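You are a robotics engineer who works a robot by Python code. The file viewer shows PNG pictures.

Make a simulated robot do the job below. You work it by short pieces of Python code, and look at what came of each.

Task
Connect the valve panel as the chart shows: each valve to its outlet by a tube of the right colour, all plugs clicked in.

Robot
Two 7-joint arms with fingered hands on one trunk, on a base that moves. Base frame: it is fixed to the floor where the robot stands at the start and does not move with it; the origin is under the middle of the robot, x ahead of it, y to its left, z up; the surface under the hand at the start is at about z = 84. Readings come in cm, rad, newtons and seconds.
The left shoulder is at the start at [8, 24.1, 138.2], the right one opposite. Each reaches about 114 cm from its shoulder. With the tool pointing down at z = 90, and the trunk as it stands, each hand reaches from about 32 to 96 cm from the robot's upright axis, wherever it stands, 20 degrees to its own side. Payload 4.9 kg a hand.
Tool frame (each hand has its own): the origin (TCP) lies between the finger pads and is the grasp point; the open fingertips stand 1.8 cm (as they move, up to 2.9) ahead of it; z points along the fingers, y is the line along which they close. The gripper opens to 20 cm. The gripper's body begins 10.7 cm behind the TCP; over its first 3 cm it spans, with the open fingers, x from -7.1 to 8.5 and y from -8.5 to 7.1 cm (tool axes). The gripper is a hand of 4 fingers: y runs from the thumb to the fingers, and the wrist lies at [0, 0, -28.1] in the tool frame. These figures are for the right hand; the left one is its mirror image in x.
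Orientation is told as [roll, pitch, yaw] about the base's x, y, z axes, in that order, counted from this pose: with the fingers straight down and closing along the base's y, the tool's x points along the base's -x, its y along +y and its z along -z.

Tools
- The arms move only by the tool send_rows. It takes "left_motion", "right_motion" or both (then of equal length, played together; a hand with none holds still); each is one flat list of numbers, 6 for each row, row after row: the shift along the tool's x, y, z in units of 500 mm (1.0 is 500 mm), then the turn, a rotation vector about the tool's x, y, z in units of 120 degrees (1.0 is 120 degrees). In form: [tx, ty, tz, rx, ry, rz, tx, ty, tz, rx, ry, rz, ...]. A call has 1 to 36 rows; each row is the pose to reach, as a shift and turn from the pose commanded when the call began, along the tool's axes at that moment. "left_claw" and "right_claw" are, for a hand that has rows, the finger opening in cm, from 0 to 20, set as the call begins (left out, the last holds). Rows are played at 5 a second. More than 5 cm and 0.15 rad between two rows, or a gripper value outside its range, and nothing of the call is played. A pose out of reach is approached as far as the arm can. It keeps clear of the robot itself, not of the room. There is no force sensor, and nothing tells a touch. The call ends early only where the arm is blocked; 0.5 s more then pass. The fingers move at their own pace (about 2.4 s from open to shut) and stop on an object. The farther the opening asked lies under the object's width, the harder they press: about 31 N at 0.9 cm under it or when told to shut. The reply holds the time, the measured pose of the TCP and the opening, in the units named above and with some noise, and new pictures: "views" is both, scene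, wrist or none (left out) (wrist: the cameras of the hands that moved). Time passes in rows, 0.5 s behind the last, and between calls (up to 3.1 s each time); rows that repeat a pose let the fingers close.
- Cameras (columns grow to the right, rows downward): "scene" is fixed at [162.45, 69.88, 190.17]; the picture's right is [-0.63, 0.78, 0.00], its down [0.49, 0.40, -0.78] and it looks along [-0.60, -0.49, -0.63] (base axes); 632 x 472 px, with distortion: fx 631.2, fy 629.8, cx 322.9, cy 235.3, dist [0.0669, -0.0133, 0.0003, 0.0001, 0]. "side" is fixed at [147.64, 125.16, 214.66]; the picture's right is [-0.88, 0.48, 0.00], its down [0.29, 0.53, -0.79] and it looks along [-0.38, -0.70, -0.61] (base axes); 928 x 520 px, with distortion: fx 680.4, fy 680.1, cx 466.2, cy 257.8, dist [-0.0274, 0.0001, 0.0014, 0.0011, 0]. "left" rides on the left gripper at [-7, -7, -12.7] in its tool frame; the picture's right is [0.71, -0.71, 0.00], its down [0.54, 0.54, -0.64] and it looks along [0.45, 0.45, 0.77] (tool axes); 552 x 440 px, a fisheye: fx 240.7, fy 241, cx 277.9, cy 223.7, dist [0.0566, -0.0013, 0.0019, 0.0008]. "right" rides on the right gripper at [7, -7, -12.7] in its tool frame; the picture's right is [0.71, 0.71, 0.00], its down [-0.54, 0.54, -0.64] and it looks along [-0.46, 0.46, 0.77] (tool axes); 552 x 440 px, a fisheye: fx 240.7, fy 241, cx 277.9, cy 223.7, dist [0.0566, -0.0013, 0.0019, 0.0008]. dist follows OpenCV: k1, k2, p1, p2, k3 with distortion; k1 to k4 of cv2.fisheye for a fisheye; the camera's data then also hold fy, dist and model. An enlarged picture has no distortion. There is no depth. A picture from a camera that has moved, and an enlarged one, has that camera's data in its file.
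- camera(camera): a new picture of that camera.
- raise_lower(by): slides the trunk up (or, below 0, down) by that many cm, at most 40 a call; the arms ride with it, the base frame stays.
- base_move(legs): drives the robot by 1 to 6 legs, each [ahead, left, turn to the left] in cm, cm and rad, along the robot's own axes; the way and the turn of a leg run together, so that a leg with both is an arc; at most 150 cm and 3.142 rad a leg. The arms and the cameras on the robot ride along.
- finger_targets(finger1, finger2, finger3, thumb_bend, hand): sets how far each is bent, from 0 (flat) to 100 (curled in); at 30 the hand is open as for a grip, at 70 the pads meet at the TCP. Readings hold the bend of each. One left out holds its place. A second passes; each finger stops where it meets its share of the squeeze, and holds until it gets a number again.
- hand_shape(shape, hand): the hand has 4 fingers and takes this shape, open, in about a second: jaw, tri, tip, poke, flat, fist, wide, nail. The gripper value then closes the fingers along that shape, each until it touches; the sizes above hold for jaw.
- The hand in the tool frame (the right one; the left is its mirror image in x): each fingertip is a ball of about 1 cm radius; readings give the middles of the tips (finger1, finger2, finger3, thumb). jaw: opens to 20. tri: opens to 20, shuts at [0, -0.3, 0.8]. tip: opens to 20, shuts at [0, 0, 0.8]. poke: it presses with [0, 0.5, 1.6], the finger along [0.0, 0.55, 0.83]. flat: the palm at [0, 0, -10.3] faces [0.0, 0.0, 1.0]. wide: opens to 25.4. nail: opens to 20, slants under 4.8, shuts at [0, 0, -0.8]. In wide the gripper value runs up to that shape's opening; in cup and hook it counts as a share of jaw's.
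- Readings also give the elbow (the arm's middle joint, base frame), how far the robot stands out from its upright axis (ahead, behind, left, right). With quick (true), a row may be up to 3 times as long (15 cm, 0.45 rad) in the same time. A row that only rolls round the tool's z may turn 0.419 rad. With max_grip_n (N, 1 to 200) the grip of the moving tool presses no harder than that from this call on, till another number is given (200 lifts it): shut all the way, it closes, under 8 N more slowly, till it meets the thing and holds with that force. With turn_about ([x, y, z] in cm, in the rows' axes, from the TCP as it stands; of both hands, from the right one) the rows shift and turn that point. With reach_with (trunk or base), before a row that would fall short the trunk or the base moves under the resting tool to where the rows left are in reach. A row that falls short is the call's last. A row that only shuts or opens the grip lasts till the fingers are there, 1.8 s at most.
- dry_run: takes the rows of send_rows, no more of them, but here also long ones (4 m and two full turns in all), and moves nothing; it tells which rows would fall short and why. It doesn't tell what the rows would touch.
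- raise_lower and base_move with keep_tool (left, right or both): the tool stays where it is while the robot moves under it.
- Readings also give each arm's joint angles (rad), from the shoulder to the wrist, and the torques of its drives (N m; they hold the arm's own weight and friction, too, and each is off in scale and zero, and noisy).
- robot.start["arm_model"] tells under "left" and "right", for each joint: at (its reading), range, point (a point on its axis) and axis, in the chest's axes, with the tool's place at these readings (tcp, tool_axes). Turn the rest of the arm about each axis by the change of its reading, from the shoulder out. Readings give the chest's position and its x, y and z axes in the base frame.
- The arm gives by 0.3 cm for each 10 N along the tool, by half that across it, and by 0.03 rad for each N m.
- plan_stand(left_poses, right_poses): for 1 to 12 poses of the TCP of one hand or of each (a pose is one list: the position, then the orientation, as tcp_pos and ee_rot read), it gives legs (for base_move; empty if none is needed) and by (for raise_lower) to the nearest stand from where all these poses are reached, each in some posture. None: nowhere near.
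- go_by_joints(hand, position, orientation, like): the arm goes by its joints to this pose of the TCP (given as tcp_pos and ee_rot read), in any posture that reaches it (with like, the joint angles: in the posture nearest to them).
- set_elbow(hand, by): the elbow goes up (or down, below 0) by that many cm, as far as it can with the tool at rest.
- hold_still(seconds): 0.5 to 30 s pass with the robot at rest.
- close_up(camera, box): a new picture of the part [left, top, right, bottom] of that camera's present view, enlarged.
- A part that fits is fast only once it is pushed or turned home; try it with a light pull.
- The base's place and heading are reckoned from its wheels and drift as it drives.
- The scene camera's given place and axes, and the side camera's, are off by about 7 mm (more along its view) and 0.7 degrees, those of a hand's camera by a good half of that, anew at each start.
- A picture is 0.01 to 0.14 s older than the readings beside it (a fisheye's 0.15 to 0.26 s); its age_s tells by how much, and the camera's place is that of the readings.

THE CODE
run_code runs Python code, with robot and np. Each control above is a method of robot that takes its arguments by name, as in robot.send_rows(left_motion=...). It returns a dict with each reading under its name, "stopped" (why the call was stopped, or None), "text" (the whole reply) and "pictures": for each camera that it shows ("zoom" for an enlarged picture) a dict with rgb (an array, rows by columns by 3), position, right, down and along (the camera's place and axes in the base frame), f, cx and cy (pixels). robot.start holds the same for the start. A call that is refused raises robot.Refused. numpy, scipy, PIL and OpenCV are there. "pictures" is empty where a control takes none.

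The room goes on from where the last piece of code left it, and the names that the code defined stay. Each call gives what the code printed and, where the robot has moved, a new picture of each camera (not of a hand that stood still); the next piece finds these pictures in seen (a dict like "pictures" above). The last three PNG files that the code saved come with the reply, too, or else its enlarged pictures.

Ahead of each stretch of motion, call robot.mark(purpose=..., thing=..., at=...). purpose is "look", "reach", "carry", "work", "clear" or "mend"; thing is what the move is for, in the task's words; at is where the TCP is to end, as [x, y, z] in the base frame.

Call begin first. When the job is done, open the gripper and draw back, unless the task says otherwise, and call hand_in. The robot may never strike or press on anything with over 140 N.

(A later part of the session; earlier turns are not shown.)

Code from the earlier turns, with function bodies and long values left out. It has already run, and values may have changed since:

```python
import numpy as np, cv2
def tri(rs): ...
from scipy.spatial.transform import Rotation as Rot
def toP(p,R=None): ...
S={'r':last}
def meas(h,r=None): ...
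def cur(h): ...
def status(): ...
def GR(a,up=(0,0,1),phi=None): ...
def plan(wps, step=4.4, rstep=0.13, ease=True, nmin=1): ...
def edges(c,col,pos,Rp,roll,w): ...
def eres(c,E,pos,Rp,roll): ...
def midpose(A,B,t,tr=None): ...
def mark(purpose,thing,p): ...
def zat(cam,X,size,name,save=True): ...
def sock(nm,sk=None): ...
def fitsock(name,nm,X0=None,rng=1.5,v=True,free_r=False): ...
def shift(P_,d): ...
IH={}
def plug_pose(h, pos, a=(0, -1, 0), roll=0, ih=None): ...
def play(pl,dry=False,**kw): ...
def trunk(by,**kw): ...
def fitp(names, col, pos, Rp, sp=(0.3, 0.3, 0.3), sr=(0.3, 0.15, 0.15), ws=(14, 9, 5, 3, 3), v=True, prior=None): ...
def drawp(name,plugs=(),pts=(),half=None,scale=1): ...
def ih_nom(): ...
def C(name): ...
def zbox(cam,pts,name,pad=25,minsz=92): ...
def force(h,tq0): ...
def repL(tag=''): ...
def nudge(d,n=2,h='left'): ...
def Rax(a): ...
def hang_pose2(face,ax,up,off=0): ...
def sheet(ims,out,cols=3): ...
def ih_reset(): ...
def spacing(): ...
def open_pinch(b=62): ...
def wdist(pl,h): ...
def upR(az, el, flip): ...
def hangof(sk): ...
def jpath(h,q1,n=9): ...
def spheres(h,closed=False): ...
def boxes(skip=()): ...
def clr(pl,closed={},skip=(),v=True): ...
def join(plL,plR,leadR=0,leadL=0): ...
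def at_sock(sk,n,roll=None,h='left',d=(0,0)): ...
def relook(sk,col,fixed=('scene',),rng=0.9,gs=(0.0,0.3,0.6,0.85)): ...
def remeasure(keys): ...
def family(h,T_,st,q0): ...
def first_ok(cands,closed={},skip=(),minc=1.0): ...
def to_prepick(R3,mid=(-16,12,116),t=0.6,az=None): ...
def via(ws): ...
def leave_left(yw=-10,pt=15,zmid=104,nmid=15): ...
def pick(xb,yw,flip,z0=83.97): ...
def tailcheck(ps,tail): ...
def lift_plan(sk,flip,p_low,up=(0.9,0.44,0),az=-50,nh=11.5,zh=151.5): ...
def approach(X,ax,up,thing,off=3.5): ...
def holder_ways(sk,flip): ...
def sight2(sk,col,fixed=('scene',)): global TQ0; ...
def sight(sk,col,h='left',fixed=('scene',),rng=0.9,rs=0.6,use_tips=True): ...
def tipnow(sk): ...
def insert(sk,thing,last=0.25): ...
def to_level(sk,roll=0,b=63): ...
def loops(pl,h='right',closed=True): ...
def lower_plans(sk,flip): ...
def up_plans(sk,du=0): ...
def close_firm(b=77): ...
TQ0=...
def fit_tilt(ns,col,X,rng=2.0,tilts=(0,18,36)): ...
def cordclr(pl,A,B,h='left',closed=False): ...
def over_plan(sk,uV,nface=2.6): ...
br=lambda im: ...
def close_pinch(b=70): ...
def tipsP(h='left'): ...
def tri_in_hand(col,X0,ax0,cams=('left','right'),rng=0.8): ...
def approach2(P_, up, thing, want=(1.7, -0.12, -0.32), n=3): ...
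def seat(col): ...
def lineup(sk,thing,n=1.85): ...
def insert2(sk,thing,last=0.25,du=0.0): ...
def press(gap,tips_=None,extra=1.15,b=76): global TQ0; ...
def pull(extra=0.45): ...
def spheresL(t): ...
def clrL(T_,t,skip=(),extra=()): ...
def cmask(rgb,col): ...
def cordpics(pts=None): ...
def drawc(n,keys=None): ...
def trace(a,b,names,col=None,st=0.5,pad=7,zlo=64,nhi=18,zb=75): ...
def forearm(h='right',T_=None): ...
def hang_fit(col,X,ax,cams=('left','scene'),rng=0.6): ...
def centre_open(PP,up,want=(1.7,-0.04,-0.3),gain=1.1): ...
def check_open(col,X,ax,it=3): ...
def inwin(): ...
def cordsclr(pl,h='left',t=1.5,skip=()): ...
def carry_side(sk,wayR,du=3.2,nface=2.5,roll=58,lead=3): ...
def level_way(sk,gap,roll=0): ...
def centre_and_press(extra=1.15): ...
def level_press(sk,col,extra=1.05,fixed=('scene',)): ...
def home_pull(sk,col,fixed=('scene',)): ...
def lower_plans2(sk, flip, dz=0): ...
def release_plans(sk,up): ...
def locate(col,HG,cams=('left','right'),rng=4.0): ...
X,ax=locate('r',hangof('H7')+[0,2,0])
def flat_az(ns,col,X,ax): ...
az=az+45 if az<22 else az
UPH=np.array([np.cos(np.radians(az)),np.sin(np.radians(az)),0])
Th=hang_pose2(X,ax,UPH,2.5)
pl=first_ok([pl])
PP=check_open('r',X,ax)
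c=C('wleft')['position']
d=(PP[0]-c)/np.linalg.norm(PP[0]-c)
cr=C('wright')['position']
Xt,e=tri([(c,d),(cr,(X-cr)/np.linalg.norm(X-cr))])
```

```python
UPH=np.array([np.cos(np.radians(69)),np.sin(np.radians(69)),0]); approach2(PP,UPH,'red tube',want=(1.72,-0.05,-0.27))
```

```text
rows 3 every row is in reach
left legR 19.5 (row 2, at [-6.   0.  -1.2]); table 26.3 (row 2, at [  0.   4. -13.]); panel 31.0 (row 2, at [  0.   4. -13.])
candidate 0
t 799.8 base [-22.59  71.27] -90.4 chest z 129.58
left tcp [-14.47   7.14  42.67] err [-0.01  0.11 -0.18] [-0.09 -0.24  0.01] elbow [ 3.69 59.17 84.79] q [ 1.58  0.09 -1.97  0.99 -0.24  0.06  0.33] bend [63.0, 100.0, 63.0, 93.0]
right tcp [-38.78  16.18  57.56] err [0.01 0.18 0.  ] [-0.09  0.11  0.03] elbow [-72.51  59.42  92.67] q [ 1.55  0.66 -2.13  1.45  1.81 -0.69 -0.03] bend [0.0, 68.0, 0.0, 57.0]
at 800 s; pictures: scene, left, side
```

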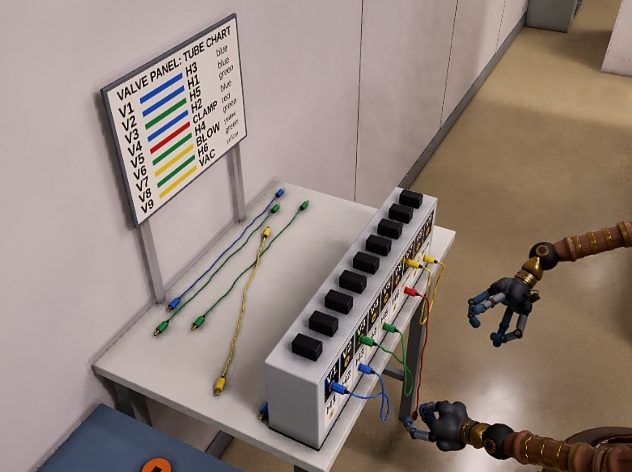

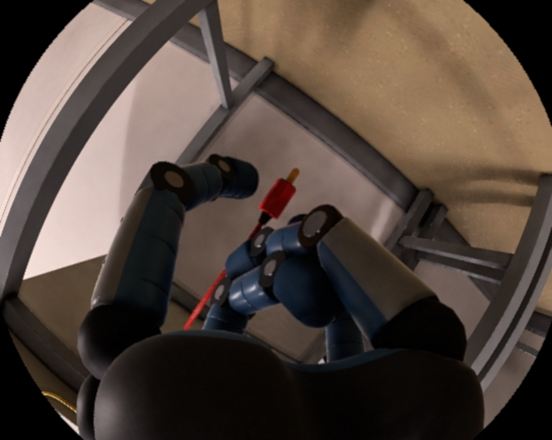

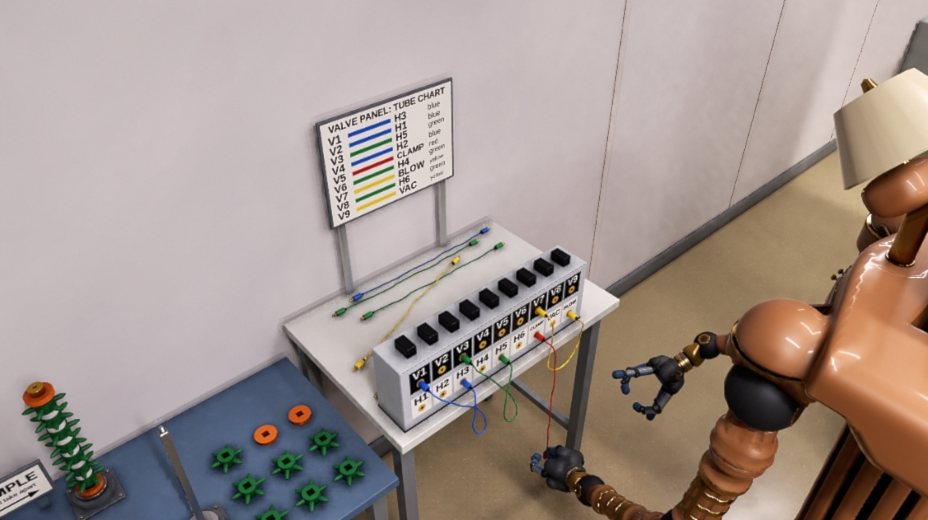

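```python
PP=check_open('r',PP[0],PP[1][:,0])
if inwin(): close_pinch(72)
```

```text
left face from pinch (ax,left,up) [ 1.86 -0.21 -0.57] axis left/up deg [0.6 0.5]
[-14.8    5.6   40.41] flats off by 3 [(178, 0.02), (181, 0.02), (186, 0.0)]
at 800 s; pictures: a.png
```

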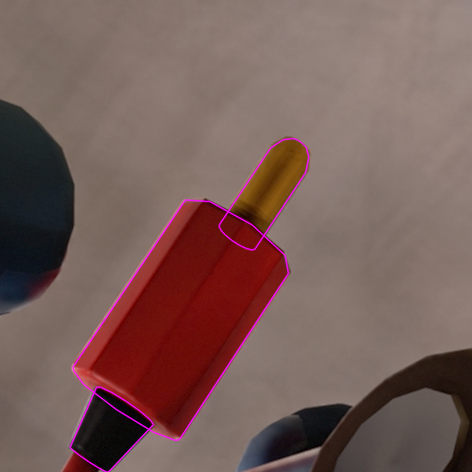

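```python
centre_open(PP,UPH,want=(1.75,-0.08,-0.28),gain=1.0); status()
```

```text
move [ 0.02 -0.33 -0.08]
t 800.5 base [-22.59  71.27] -90.4 chest z 129.58
left tcp [-14.37   6.57  42.53] err [ 0.07 -0.12 -0.25] [-0.09 -0.24  0.01] elbow [ 4.05 58.71 85.26] q [ 1.48  0.09 -1.87  0.97 -0.26  0.07  0.34] bend [63.0, 100.0, 63.0, 93.0]
right tcp [-38.78  16.18  57.56] err [0.01 0.18 0.  ] [-0.09  0.11  0.03] elbow [-72.51  59.42  92.67] q [ 1.55  0.66 -2.13  1.45  1.81 -0.69 -0.03] bend [0.0, 68.0, 0.0, 57.0]
at 801 s; pictures: scene, side
```

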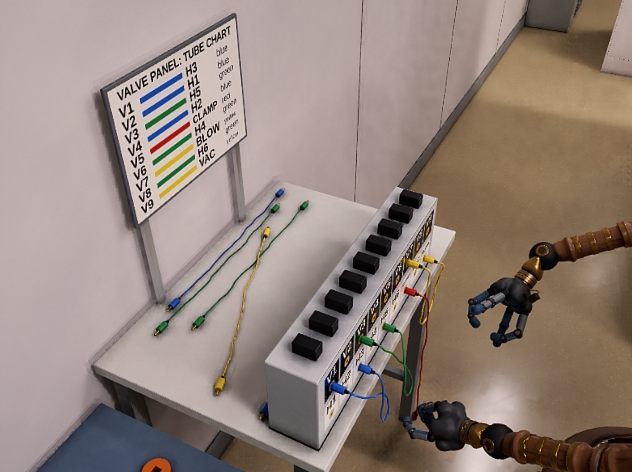

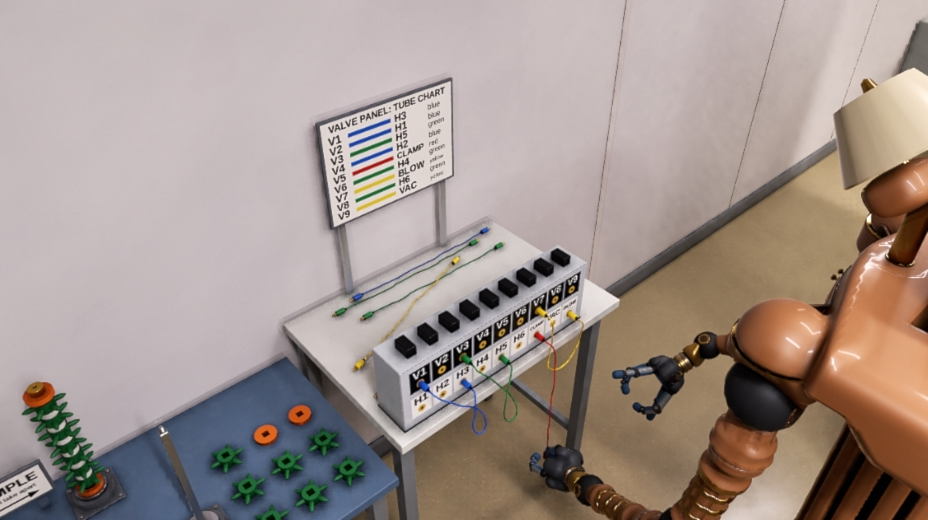

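```python
PP=check_open('r',PP[0],PP[1][:,0])
if inwin(): close_pinch(72)
```

```text
left face from pinch (ax,left,up) [ 1.6   0.13 -0.37] axis left/up deg [1.3 2.4]
[-14.95   5.38  40.51] flats off by -2 [(175, 0.0), (174, 0.0), (175, 0.01)]
bend [66.0, 100.0, 67.0, 93.0] spacing 2.97 [-1.6  -0.01  1.15  1.37  0.08  1.04]
at 802 s; pictures: scene, side, a.png
```

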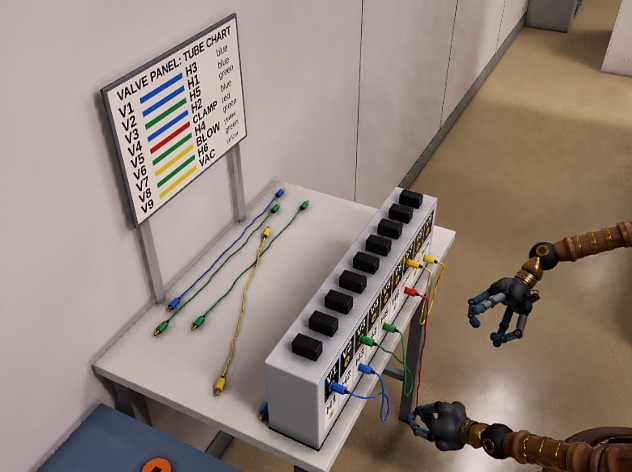

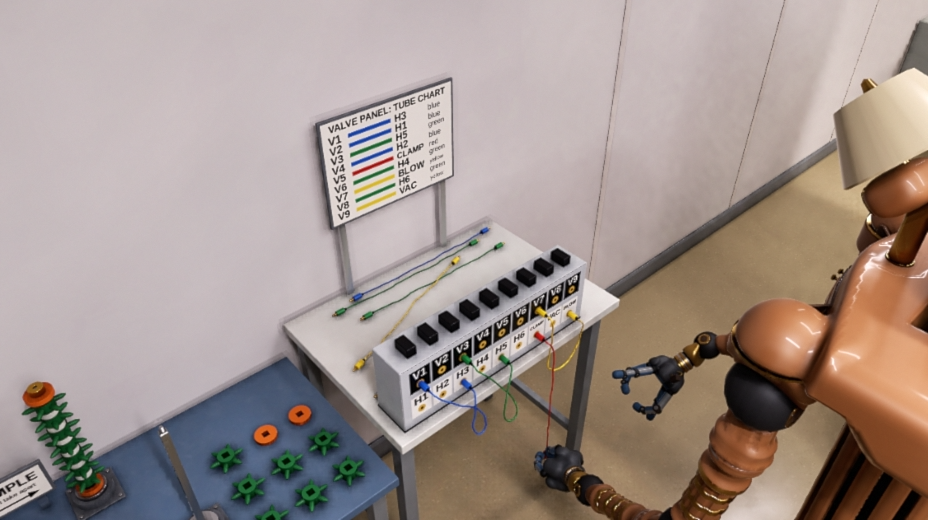

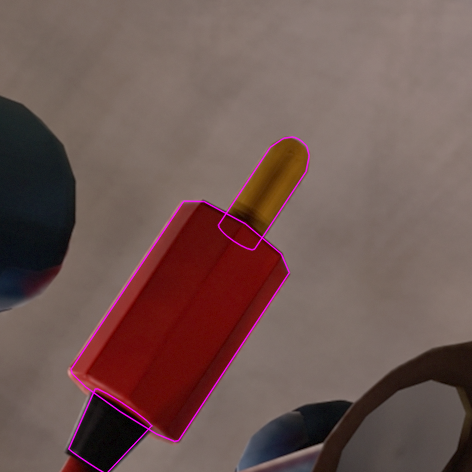

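```python
r_=seat('r')
if -0.2<r_[2]<0.5:
    ih_reset(); ROLL=0; mark('carry','red tube',plug_pose('left',sock('V5')+[0,2.5,0])[0]); trunk(8.5)
    def up_plan(sk,nface=2.5,roll=None,du=0,nA=15.5,nB=14):
        roll=ROLL if roll is None else roll
        Tg=cur('left'); Tp=plug_pose('left',sock(sk)+[0,nface,0],roll=roll); Mid=(np.zeros(3),GR([0,-0.6,-0.8],(1,0.15,0)))
        A=(np.array([0.5*Tg[0][0]+0.5*Tp[0][0]+du,nA,68.]),midpose(Tg,Mid,0.8)[1]); B=(np.array([Tp[0][0]+1,nB,Tp[0][2]-3]),midpose(Mid,Tp,0.85)[1])
        return plan({'left':[A,B,shift(Tp,[0,2.2,0]),Tp]},rstep=0.14)['left']
    def up_plans(sk,du=0):
        u,_,z=sock(sk); plL=up_plan(sk,du=du); p0=cur('right')[0]
        for P2,R2 in (((u-27,17,z+9),upR(-22,28,True)),((u-26,17,88),upR(-22,32,True))):
            yield join(plL,plan({'right':[(np.array([0.6*p0[0]+0.4*P2[0],20,80.]),midpose(cur('right'),(0,R2),0.4)[1]),(np.array(P2,float),R2)]},step=3.5)['right'],leadR=2)
    pl=first_ok(up_plans('V5'),{'left':True})
    if pl: cordsclr(pl); cordsclr(pl,'right'); print(wdist(pl,'left').min(),wdist(pl,'right').min())
```

```text
left face from pinch (ax,left,up) [ 1.84  0.08 -0.71] axis left/up deg [-0.1  2.7]
edges 133
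by tips left face from pinch (ax,left,up) [ 1.74  0.22 -0.4 ] axis left/up deg [-0.1  2.7]
rel to tips [ 1.64  0.11 -0.23] roll -2.0 spacing 2.97
at 802 s; pictures: a.png
```

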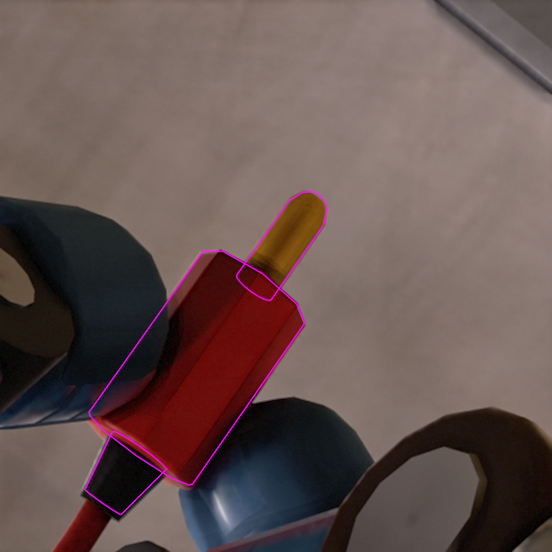

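```python
close_pinch(74)
```

```text
bend [67.0, 100.0, 68.0, 92.0] spacing 2.81 [-1.44 -0.03  1.06  1.37  0.08  1.04]
at 803 s; pictures: scene, side
```

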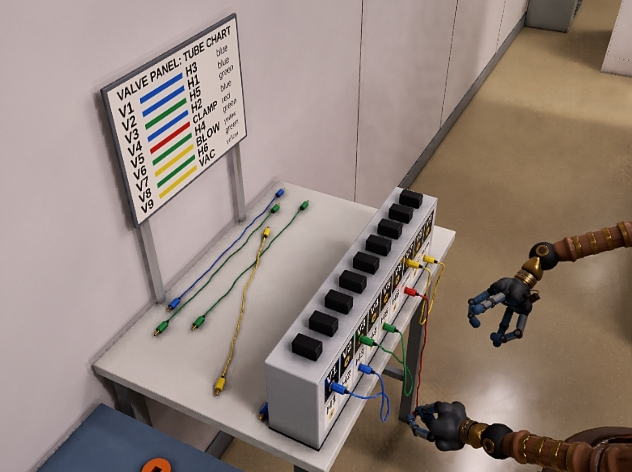

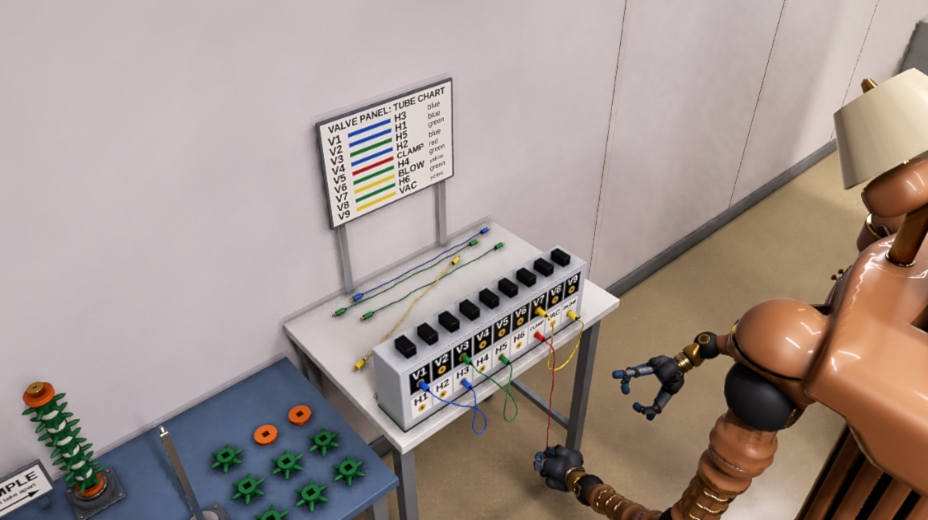

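```python
r_=seat('r')
def up_plan(sk,nface=2.5,roll=None,du=0,nA=15.5,nB=14):
    roll=ROLL if roll is None else roll
    Tg=cur('left'); Tp=plug_pose('left',sock(sk)+[0,nface,0],roll=roll); Mid=(np.zeros(3),GR([0,-0.6,-0.8],(1,0.15,0)))
    A=(np.array([0.5*Tg[0][0]+0.5*Tp[0][0]+du,nA,68.]),midpose(Tg,Mid,0.8)[1]); B=(np.array([Tp[0][0]+1,nB,Tp[0][2]-3]),midpose(Mid,Tp,0.85)[1])
    return plan({'left':[A,B,shift(Tp,[0,2.2,0]),Tp]},rstep=0.14)['left']
def up_plans(sk,du=0):
    u,_,z=sock(sk); plL=up_plan(sk,du=du); p0=cur('right')[0]
    for P2,R2 in (((u-27,17,z+9),upR(-22,28,True)),((u-26,17,88),upR(-22,32,True))):
        yield join(plL,plan({'right':[(np.array([0.6*p0[0]+0.4*P2[0],20,80.]),midpose(cur('right'),(0,R2),0.4)[1]),(np.array(P2,float),R2)]},step=3.5)['right'],leadR=2)
```

```text
left face from pinch (ax,left,up) [ 1.84 -0.01 -0.71] axis left/up deg [-0.8  3.2]
edges 130
by tips left face from pinch (ax,left,up) [ 1.74  0.12 -0.41] axis left/up deg [-0.8  3.2]
rel to tips [ 1.66  0.09 -0.27] roll -3.0 spacing 2.81
at 803 s; pictures: a.png
```

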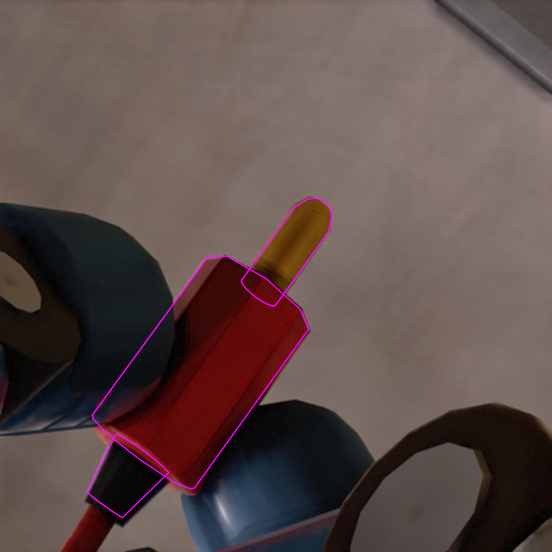

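```python
ih_reset(); IH['left']['p']=IH['left']['p']+ih_nom()['R']@[-0.2,0,-0.2]; ROLL=0; mark('carry','red tube',plug_pose('left',sock('V5')+[0,2.5,0])[0]); trunk(8.5); print(spacing())
pl=first_ok(up_plans('V5'),{'left':True})
if pl:
    cordsclr(pl); cordsclr(pl,'right'); w=(wdist(pl,'left').min(),wdist(pl,'right').min()); print(w)
    if min(w)>=34 and spacing()>2.6: play(pl,right_claw=2.8); status(); print(np.array(S['r']['left_fingertips'])[[0,2]].ravel(),spacing())
```

```text
2.8122233197240933
rows 26 every row is in reach
left panel 3.2 (row 25, at [1.5 0.  0.9]); blocks 4.6 (row 25, at [ 0.  -4.5 -5. ]); H5 7.0 (row 25, at [1.5 0.  0.9])
right table 10.3 (row 0, at [14.6  0.  -1. ]); legR 11.1 (row 0, at [ 0.   6.3 -4.6]); H9 12.4 (row 2, at [14.6  0.  -1. ])
hands 16.3 (row 24)
candidate 0
left to cords: []
right to cords: []
(np.float64(39.0), np.float64(42.0))
t 810.8 base [-22.59  71.27] -90.4 chest z 137.97
left tcp [-0.08  4.77 98.58] err [-0.08 -0.09 -0.05] [-0.02  0.06  0.14] elbow [ 26.76  28.92 151.53] q [ 0.71  1.95 -2.36  2.28  0.44 -0.93 -0.99] bend [67.0, 100.0, 68.0, 93.0]
right tcp [-27.22  16.89 106.57] err [-0.22 -0.11  0.02] [-0.1   0.05 -0.09] elbow [-82.25  52.1  112.04] q [ 1.37  0.98 -1.83  2.35  1.23 -0.76  1.28] bend [0.0, 70.0, 0.0, 60.0]
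[-1.44 -0.03  1.06  1.37  0.08  1.04] 2.8122233197240933
at 811 s; pictures: scene, right, left, side
```

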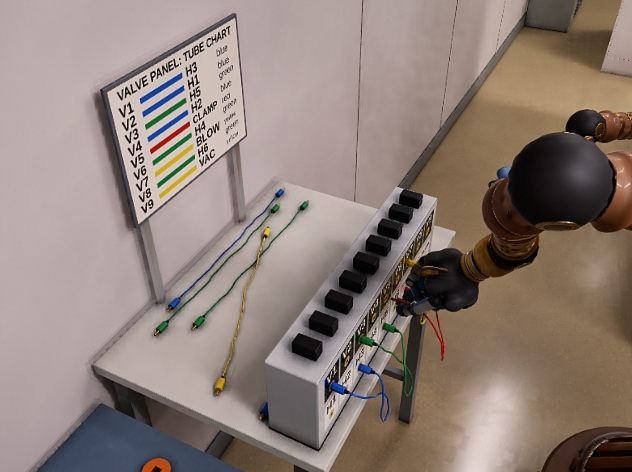

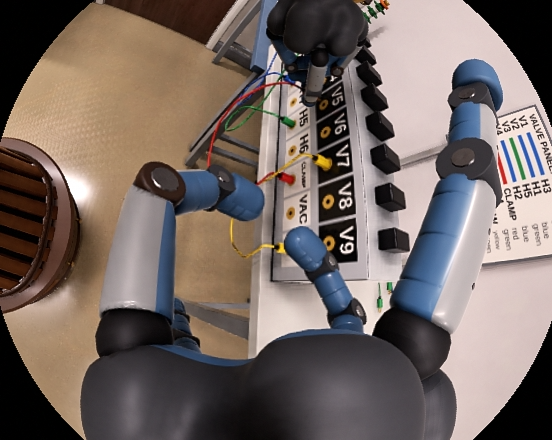

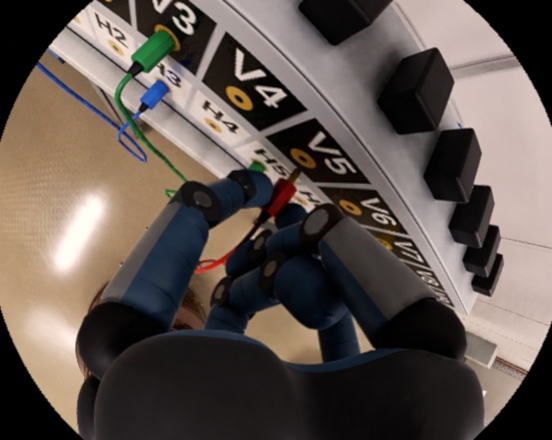

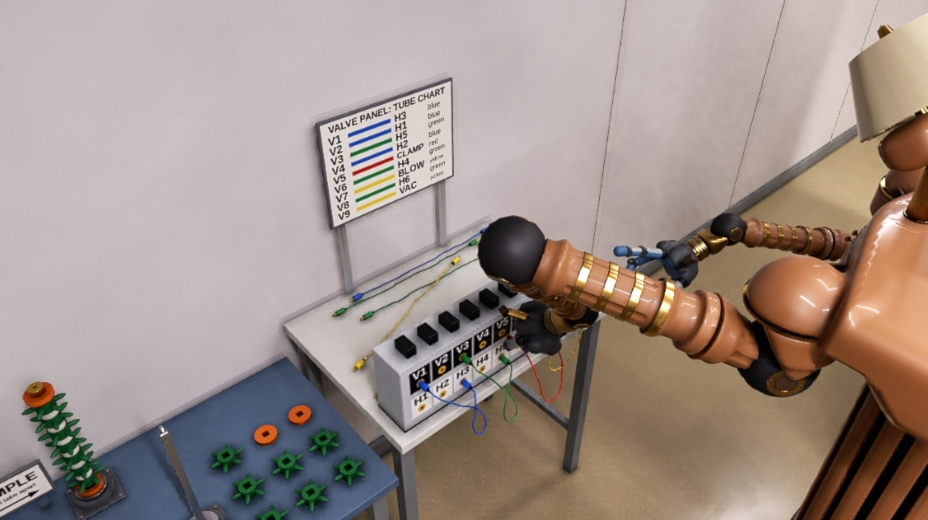

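```python
sight2('V5','r',('scene','right'))
if S['tip'][1]>0.5 and np.hypot(*S['tip'][[0,2]])<0.9: lineup('V5','red tube')
```

```text
left [('V5', 60), ('H6', 48), ('V4', 60), ('V5', 60), ('V6', 59), ('H4', 60), ('H6', 34)] shift [-0.03  0.11  0.17] rot [ 0.1   0.05 -0.12] res 0.5
scene [('V4', 59), ('V5', 55), ('V6', 59), ('H6', 41)] shift [-0.01 -0.01  0.01] rot [ 0. -0.  0.] res 0.5
right [('V5', 60), ('V6', 60), ('H4', 60), ('V5', 52), ('V6', 54), ('V8', 59), ('V9', 44), ('H4', 36), ('H6', 44), ('H8', 47)] shift [0.08 0.11 0.02] rot [ 0.02 -0.02 -0.13] res 0.4
left face from pinch (ax,left,up) [ 1.85  0.05 -0.22] axis left/up deg [-1.9  1.9]
edges [np.int64(140), np.int64(75), np.int64(25)]
tip - socket (u,n,z) [-0.11  0.95  0.29] face [-0.07  2.4   0.25] axis err deg (u,z) [-1.5  1.9]
tips [-1.44 -0.03  1.06  1.37  0.08  1.04] left by tips 0.03
off [-0.05  0.04  0.13]
tip now [0.24 0.61 0.05]
at 813 s; pictures: scene, left, side, a.png
```

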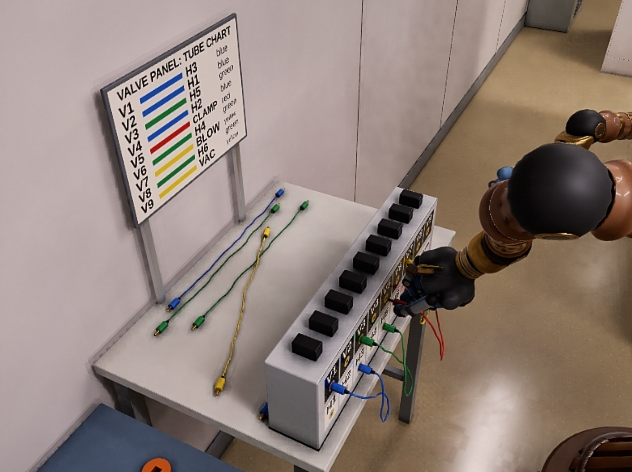

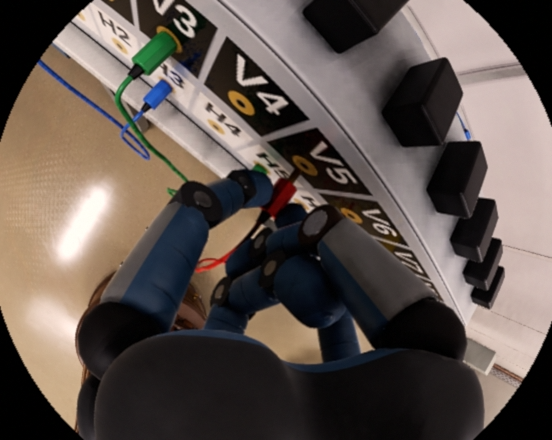

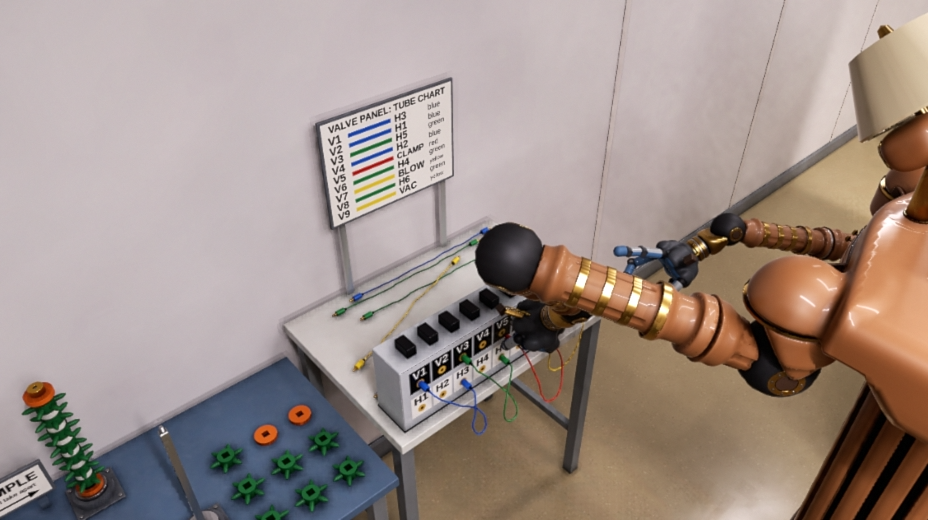

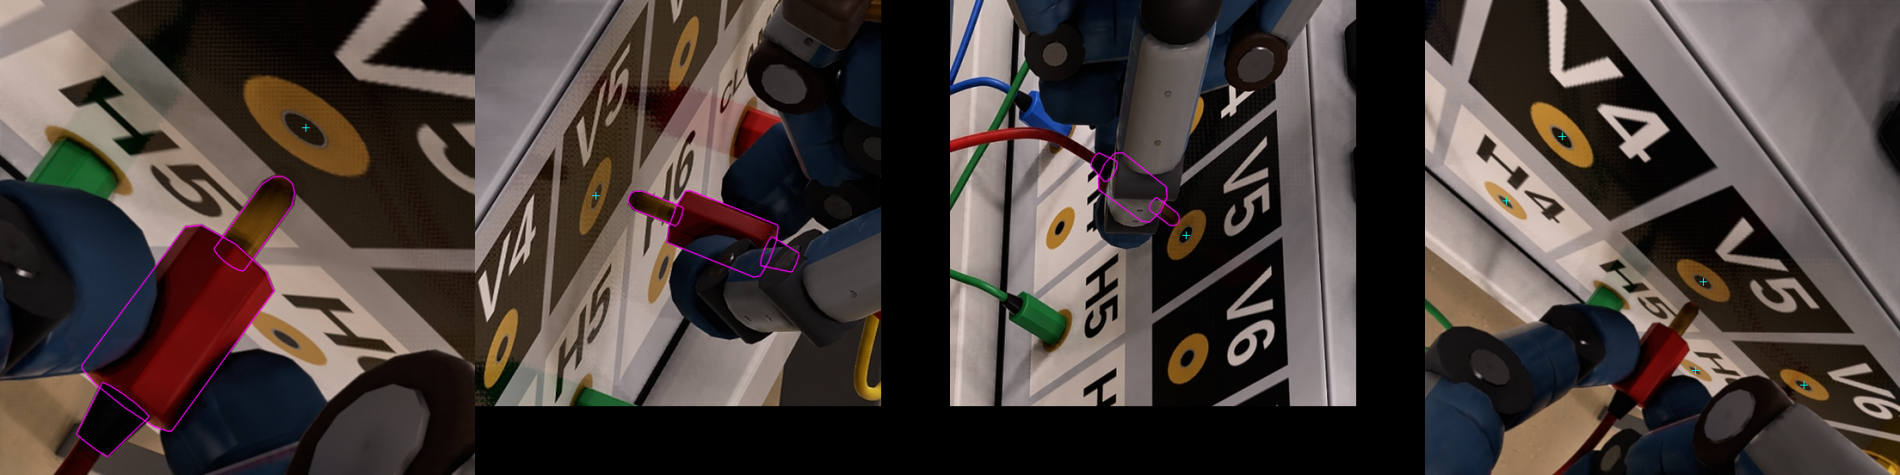

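```python
sight2('V5','r',('scene','right'))
if np.hypot(*S['tip'][[0,2]])<0.2 and S['tip'][1]>0.2: insert2('V5','red tube')
```

```text
left [('V5', 60), ('H6', 48), ('V4', 60), ('V5', 56), ('V6', 50), ('H4', 60), ('H6', 39)] shift [-0.1   0.11  0.05] rot [ 0.04  0.03 -0.14] res 0.4
scene [('V4', 59), ('V5', 51), ('V6', 60)] shift [-0.   -0.02  0.  ] rot [ 0. -0. -0.] res 0.3
right [('V5', 55), ('V6', 60), ('H4', 60), ('V5', 44), ('V6', 53), ('V8', 58), ('V9', 44), ('H4', 33), ('H6', 40), ('H8', 50)] shift [0.08 0.12 0.02] rot [ 0.02 -0.03 -0.14] res 0.4
left face from pinch (ax,left,up) [ 1.85  0.06 -0.2 ] axis left/up deg [-1.6  2.1]
edges [np.int64(133), np.int64(73), np.int64(26)]
tip - socket (u,n,z) [0.2  0.49 0.01] face [0.19 1.93 0.  ] axis err deg (u,z) [0.2 0.1]
tips [-1.44 -0.03  1.06  1.37  0.08  1.04] left by tips 0.03
off [-0.11 -0.09  0.06]
start err [0.18 0.12 0.03] F on plug [-0. -2. -0.] tips [-1.44 -0.03  1.06  1.37  0.08  1.04]
tip [-0.   -0.39  0.08] fingers moved [0. 0. 0. 0. 0. 0.]
in err [ 0.26  0.24 -0.16] F on plug [-1. -4.  2.] tips [-1.5   0.14  1.11  1.41  0.18  0.95]
tip [ 0.08 -1.06  0.1 ]
at 815 s; pictures: scene, left, side, a.png
```

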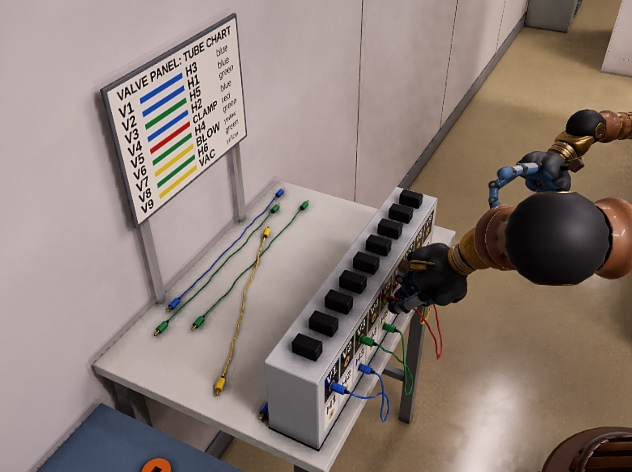

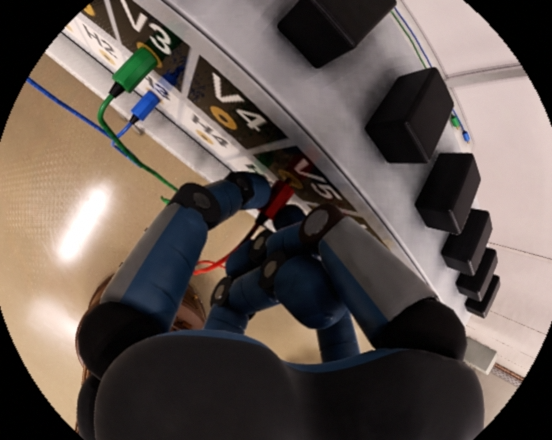

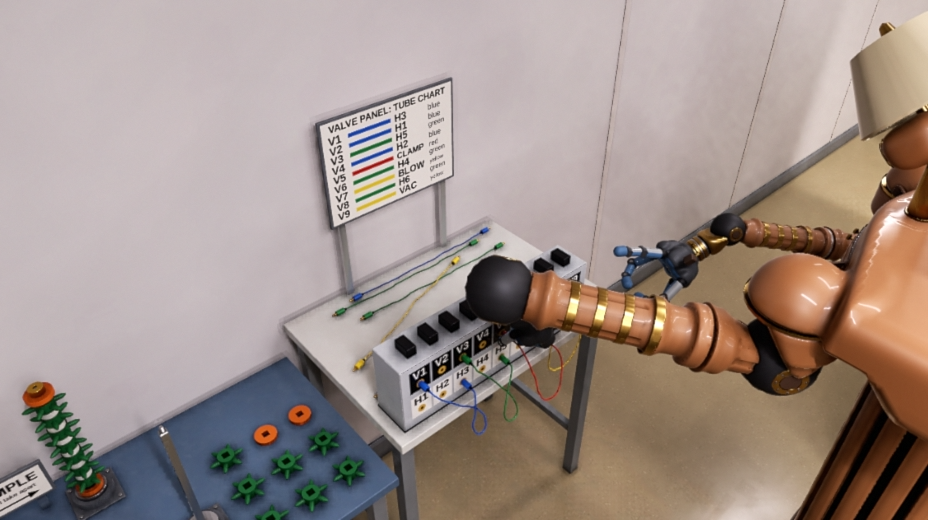

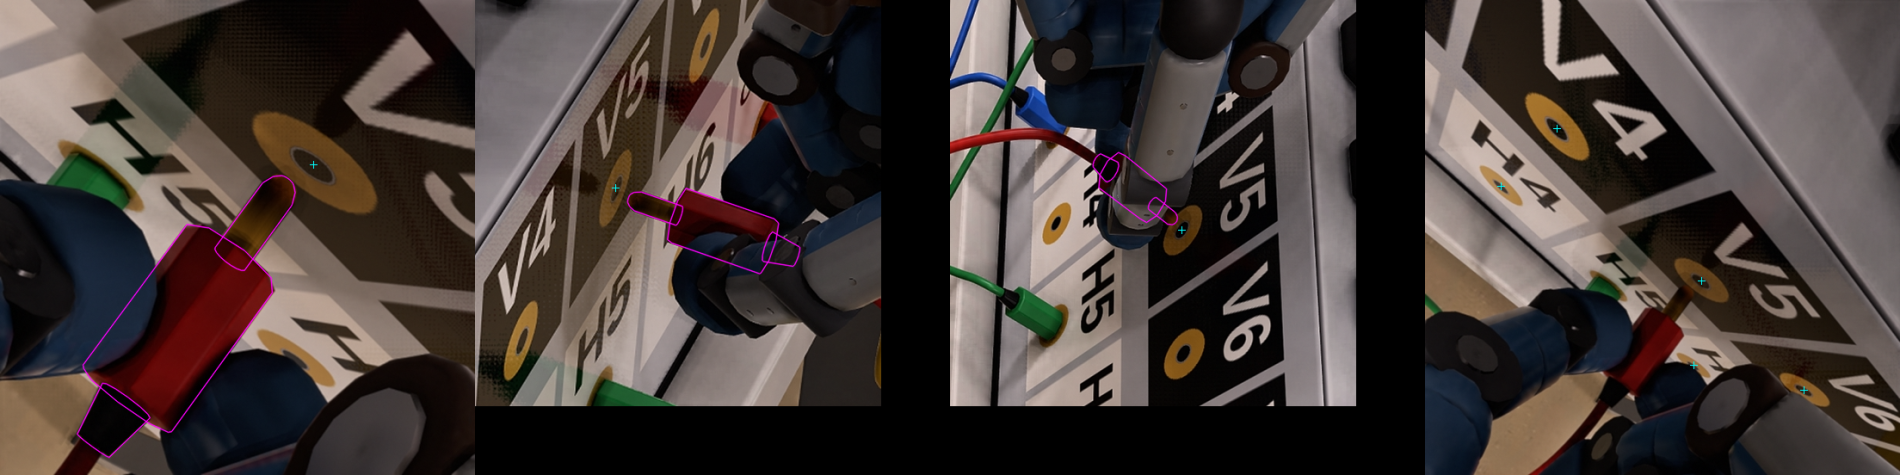

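```python
def seat_level(sk,col,roll=0,b=64):
    ims=relook(sk,col,gs=(0.6,0.85,1.1)); sheet(ims,'b',2)
    if S['gap']>0.78: print('too far out'); return
    pl=plan({'left':level_way(sk,min(S['gap'],0.7),roll)},rstep=0.14); t={63:2.75,64:2.45,65:2.2}[b]
    for T_ in pl['left'][::3]+pl['left'][-1:]: print(clrL(T_,t))
    cordsclr(pl,t=t); w=wdist(pl,'left').min(); print(w); pl=first_ok([pl],{'left':True},minc=-0.8)
    if pl and w>=34: open_pinch(b); play(pl); status()
def grip_level(sk,col,fixed=('scene',)):
    global TQ0
    ims=relook(sk,col,gs=(0.6,0.85),fixed=fixed); sheet(ims,'b',2); t=S['tips'].mean(0); d=S['ctr']+[0,0.33,0.03]-t
    if not(np.abs(d).max()<0.8 and 0.3<S['gap']<1.0): print('not gripping',d); return
    px=S['tips'][0]-S['tips'][1]; px/=np.linalg.norm(px); d=d-0.6*px*(d@px); ac=np.cross(px,[0,1,0])
    if abs(d@px)>0.2 or d[1]>0.15 or d[1]<-0.3 or abs(d@ac)>0.2: nudge(d,1); t=t+d; print('centred by',d)
    if close_firm(77):
        TQ0=np.array(S['r']['left_joint torques']); S['e0']=toP(*meas('left'))[0]-cur('left')[0]
        T_=cur('left'); d=np.array([-t[0],0,-t[2]]); play({'left':[shift(T_,0.7*d+[0,-0.15,0]),shift(T_,d+[0,-0.4,0]),shift(T_,d+[0,-0.65,0])]}); repL('start'); print('e0',S['e0'])
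def finish_press(sk,col,fixed=('scene',),Ft=17):
    ims=relook(sk,col,gs=(0.1,0.35,0.6,0.8),fixed=fixed); sheet(ims,'b',2); c=S['ctr']; f=-force('left',TQ0)[1]
    d=np.array([-1.25*c[0],-(S['gap']+0.1+max(0,Ft-f)*0.045),-1.25*c[2]]); print('push',d,'from F %.0f'%f)
    if S['gap']>0.9 or np.abs(c[[0,2]]).max()>0.5: print('check first'); return
    T_=cur('left'); play({'left':[shift(T_,[d[0]*min(1,3*k),d[1]*k,d[2]*min(1,3*k)]) for k in (0.2,0.5,0.8,1.0)]}); repL('push'); print('spacing %.2f'%spacing())
seat_level('V5','r')
```

```text
gap 0.61 axis(u,z) [2.7 4.1] 161 grip point [-0.05  2.41 -0.1 ] tips [ 1.39  2.3   0.09 -1.52  2.36  0.19]
panel 1.1 [2.4, 0.0, 0.9] | blocks 2.7 [0.0, -4.5, -5.0] | V7 6.5 [4.4, 0.0, -1.2]
panel 1.7 [-2.4, 0.0, 0.9] | blocks 6.0 [-2.4, 0.0, 0.9] | V3 6.4 [-5.8, 0.0, -4.5]
panel 1.7 [-2.4, 0.0, 0.9] | H5 4.4 [0.0, 5.5, -5.0] | blocks 6.1 [-2.4, 0.0, 0.9]
panel 1.7 [-2.4, 0.0, 0.9] | H5 4.1 [0.0, 5.5, -5.0] | blocks 6.1 [-2.4, 0.0, 0.9]
left to cords: []
44.0
rows 8 every row is in reach
left panel 1.1 (row 0, at [1.5 0.  0.9]); blocks 2.7 (row 0, at [ 0.  -4.5 -5. ]); H5 4.5 (row 7, at [ 0.   5.5 -5. ])
candidate 0
bend [64.0, 100.0, 64.0, 93.0] spacing 4.87
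t 818.6 base [-22.59  71.27] -90.4 chest z 138.16
left tcp [ 0.17  3.66 97.27] err [ 0.06 -0.08 -0.07] [-0.14  0.29  0.11] elbow [ 34.49  37.69 121.4 ] q [ 0.99  1.26 -2.46  2.1  -0.81 -1.47 -1.06] bend [64.0, 100.0, 64.0, 93.0]
right tcp [-27.2   16.9  106.57] err [-0.2  -0.1   0.02] [-0.1   0.05 -0.09] elbow [-81.77  52.04 112.11] q [ 1.37  0.98 -1.83  2.35  1.23 -0.76  1.28] bend [0.0, 70.0, 0.0, 60.0]
at 819 s; pictures: scene, left, side, b.png
```

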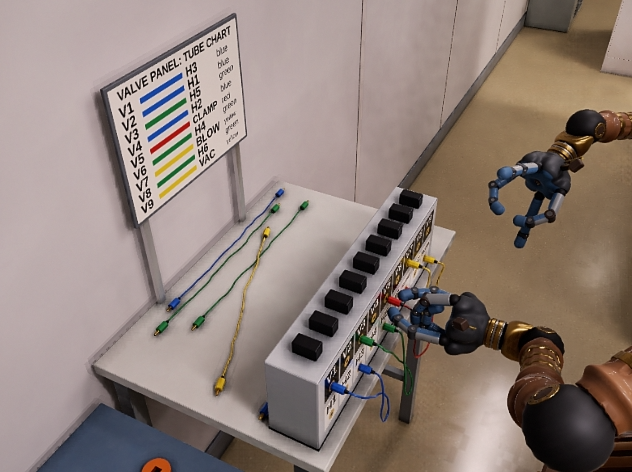

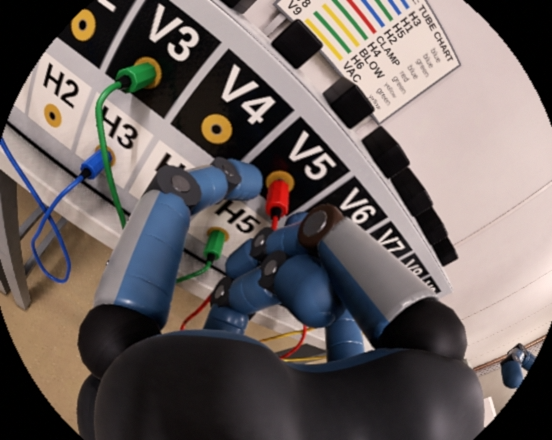

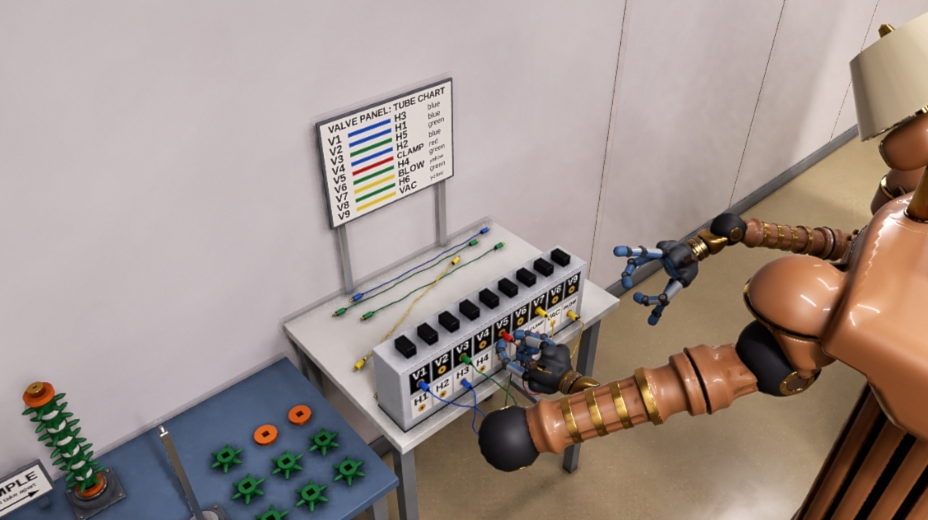

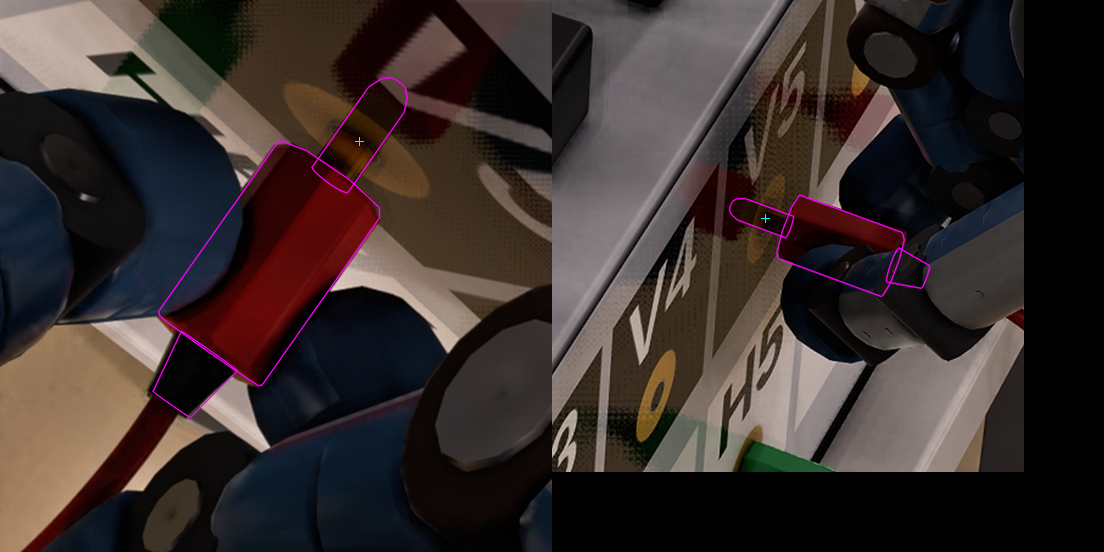

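```python
grip_level('V5','r')
```

```text
left [('V4', 60)] shift [ 0.01 -0.06  0.14] rot [0. 0. 0.] res 0.0
gap 0.69 axis(u,z) [-1.7  2.1] 145 grip point [ 0.12  2.49 -0.13] tips [ 2.58  2.6  -0.4  -2.51  2.75 -0.29]
centred by [0.04 0.15 0.24]
bend [69.0, 100.0, 69.0, 93.0] spacing 3.02
start err [ 0.04  0.38 -0.04] F on plug [-1. -9.  0.] tips [-1.29  0.06  0.5   1.64  0.09  0.65]
e0 [ 0.16 -0.12 -0.19]
at 822 s; pictures: scene, left, side, b.png
```

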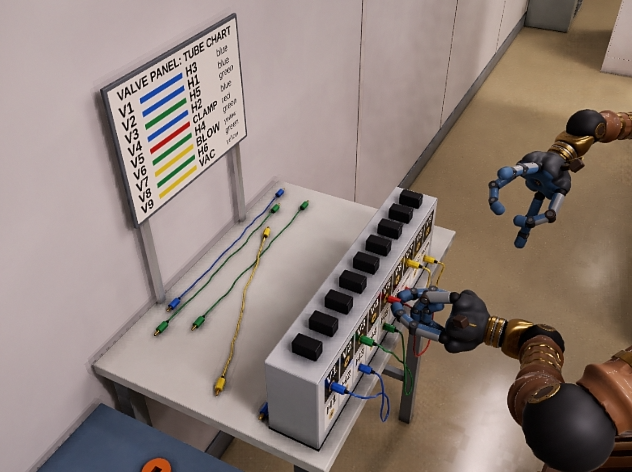

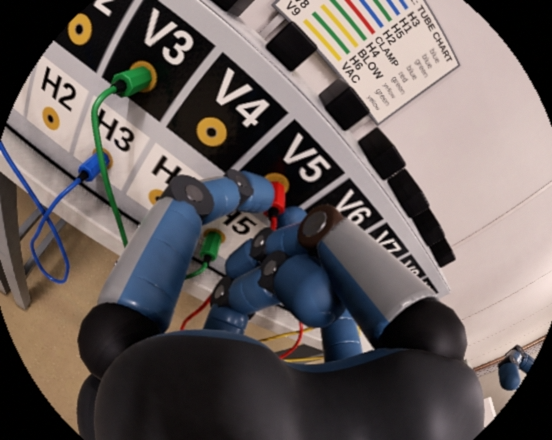

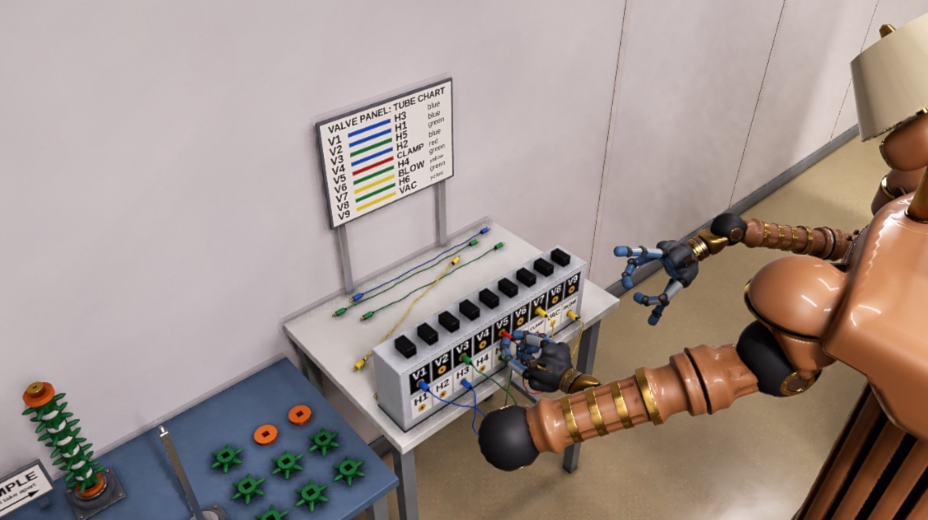

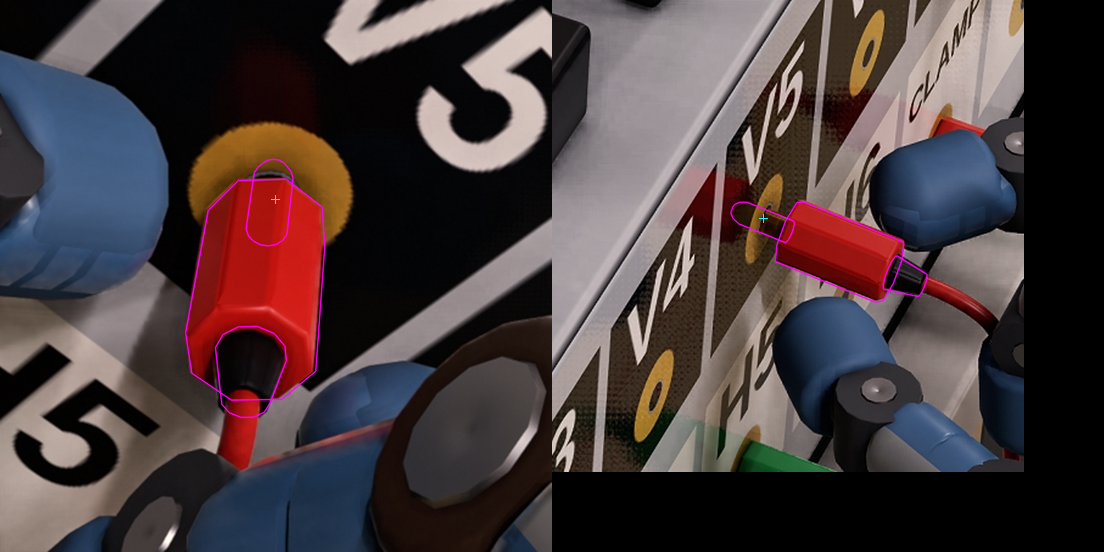

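```python
s0=sock('V5'); zat('left',s0+[0,2,0],92,'i1',0); zbox('left',[sock(k) for k in ('V3','V4','V5','H3','H5','H4')],'i1w')
for n,ks in (('i1',['V5']),('i1w',['V3','V4','V5','H3','H5','H4'])):
    for k in ks:
        r=fitsock(n,k,rng=0.7,v=False); print(n,k,None if not r else (np.round(r[0]-sock(k),2),r[1]))
sheet([drawp(n,[],[sock(k) for k in ('V3','V4','V5','H3','H5','H4')]) for n in ('i1','i1w')],'a',2)
```

```text
i1 V5 (array([ 0.12,  0.  , -0.08]), 31)
i1w V3 (array([-0.11,  0.  , -0.05]), 41)
i1w V4 (array([ 0.02,  0.  , -0.06]), 60)
i1w V5 (array([ 0.13,  0.  , -0.06]), 31)
i1w H3 (array([-0.11,  0.  ,  0.1 ]), 34)
i1w H5 (array([0.14, 0.  , 0.07]), 31)
i1w H4 (array([-0. ,  0. ,  0.1]), 32)
at 822 s; pictures: a.png
```

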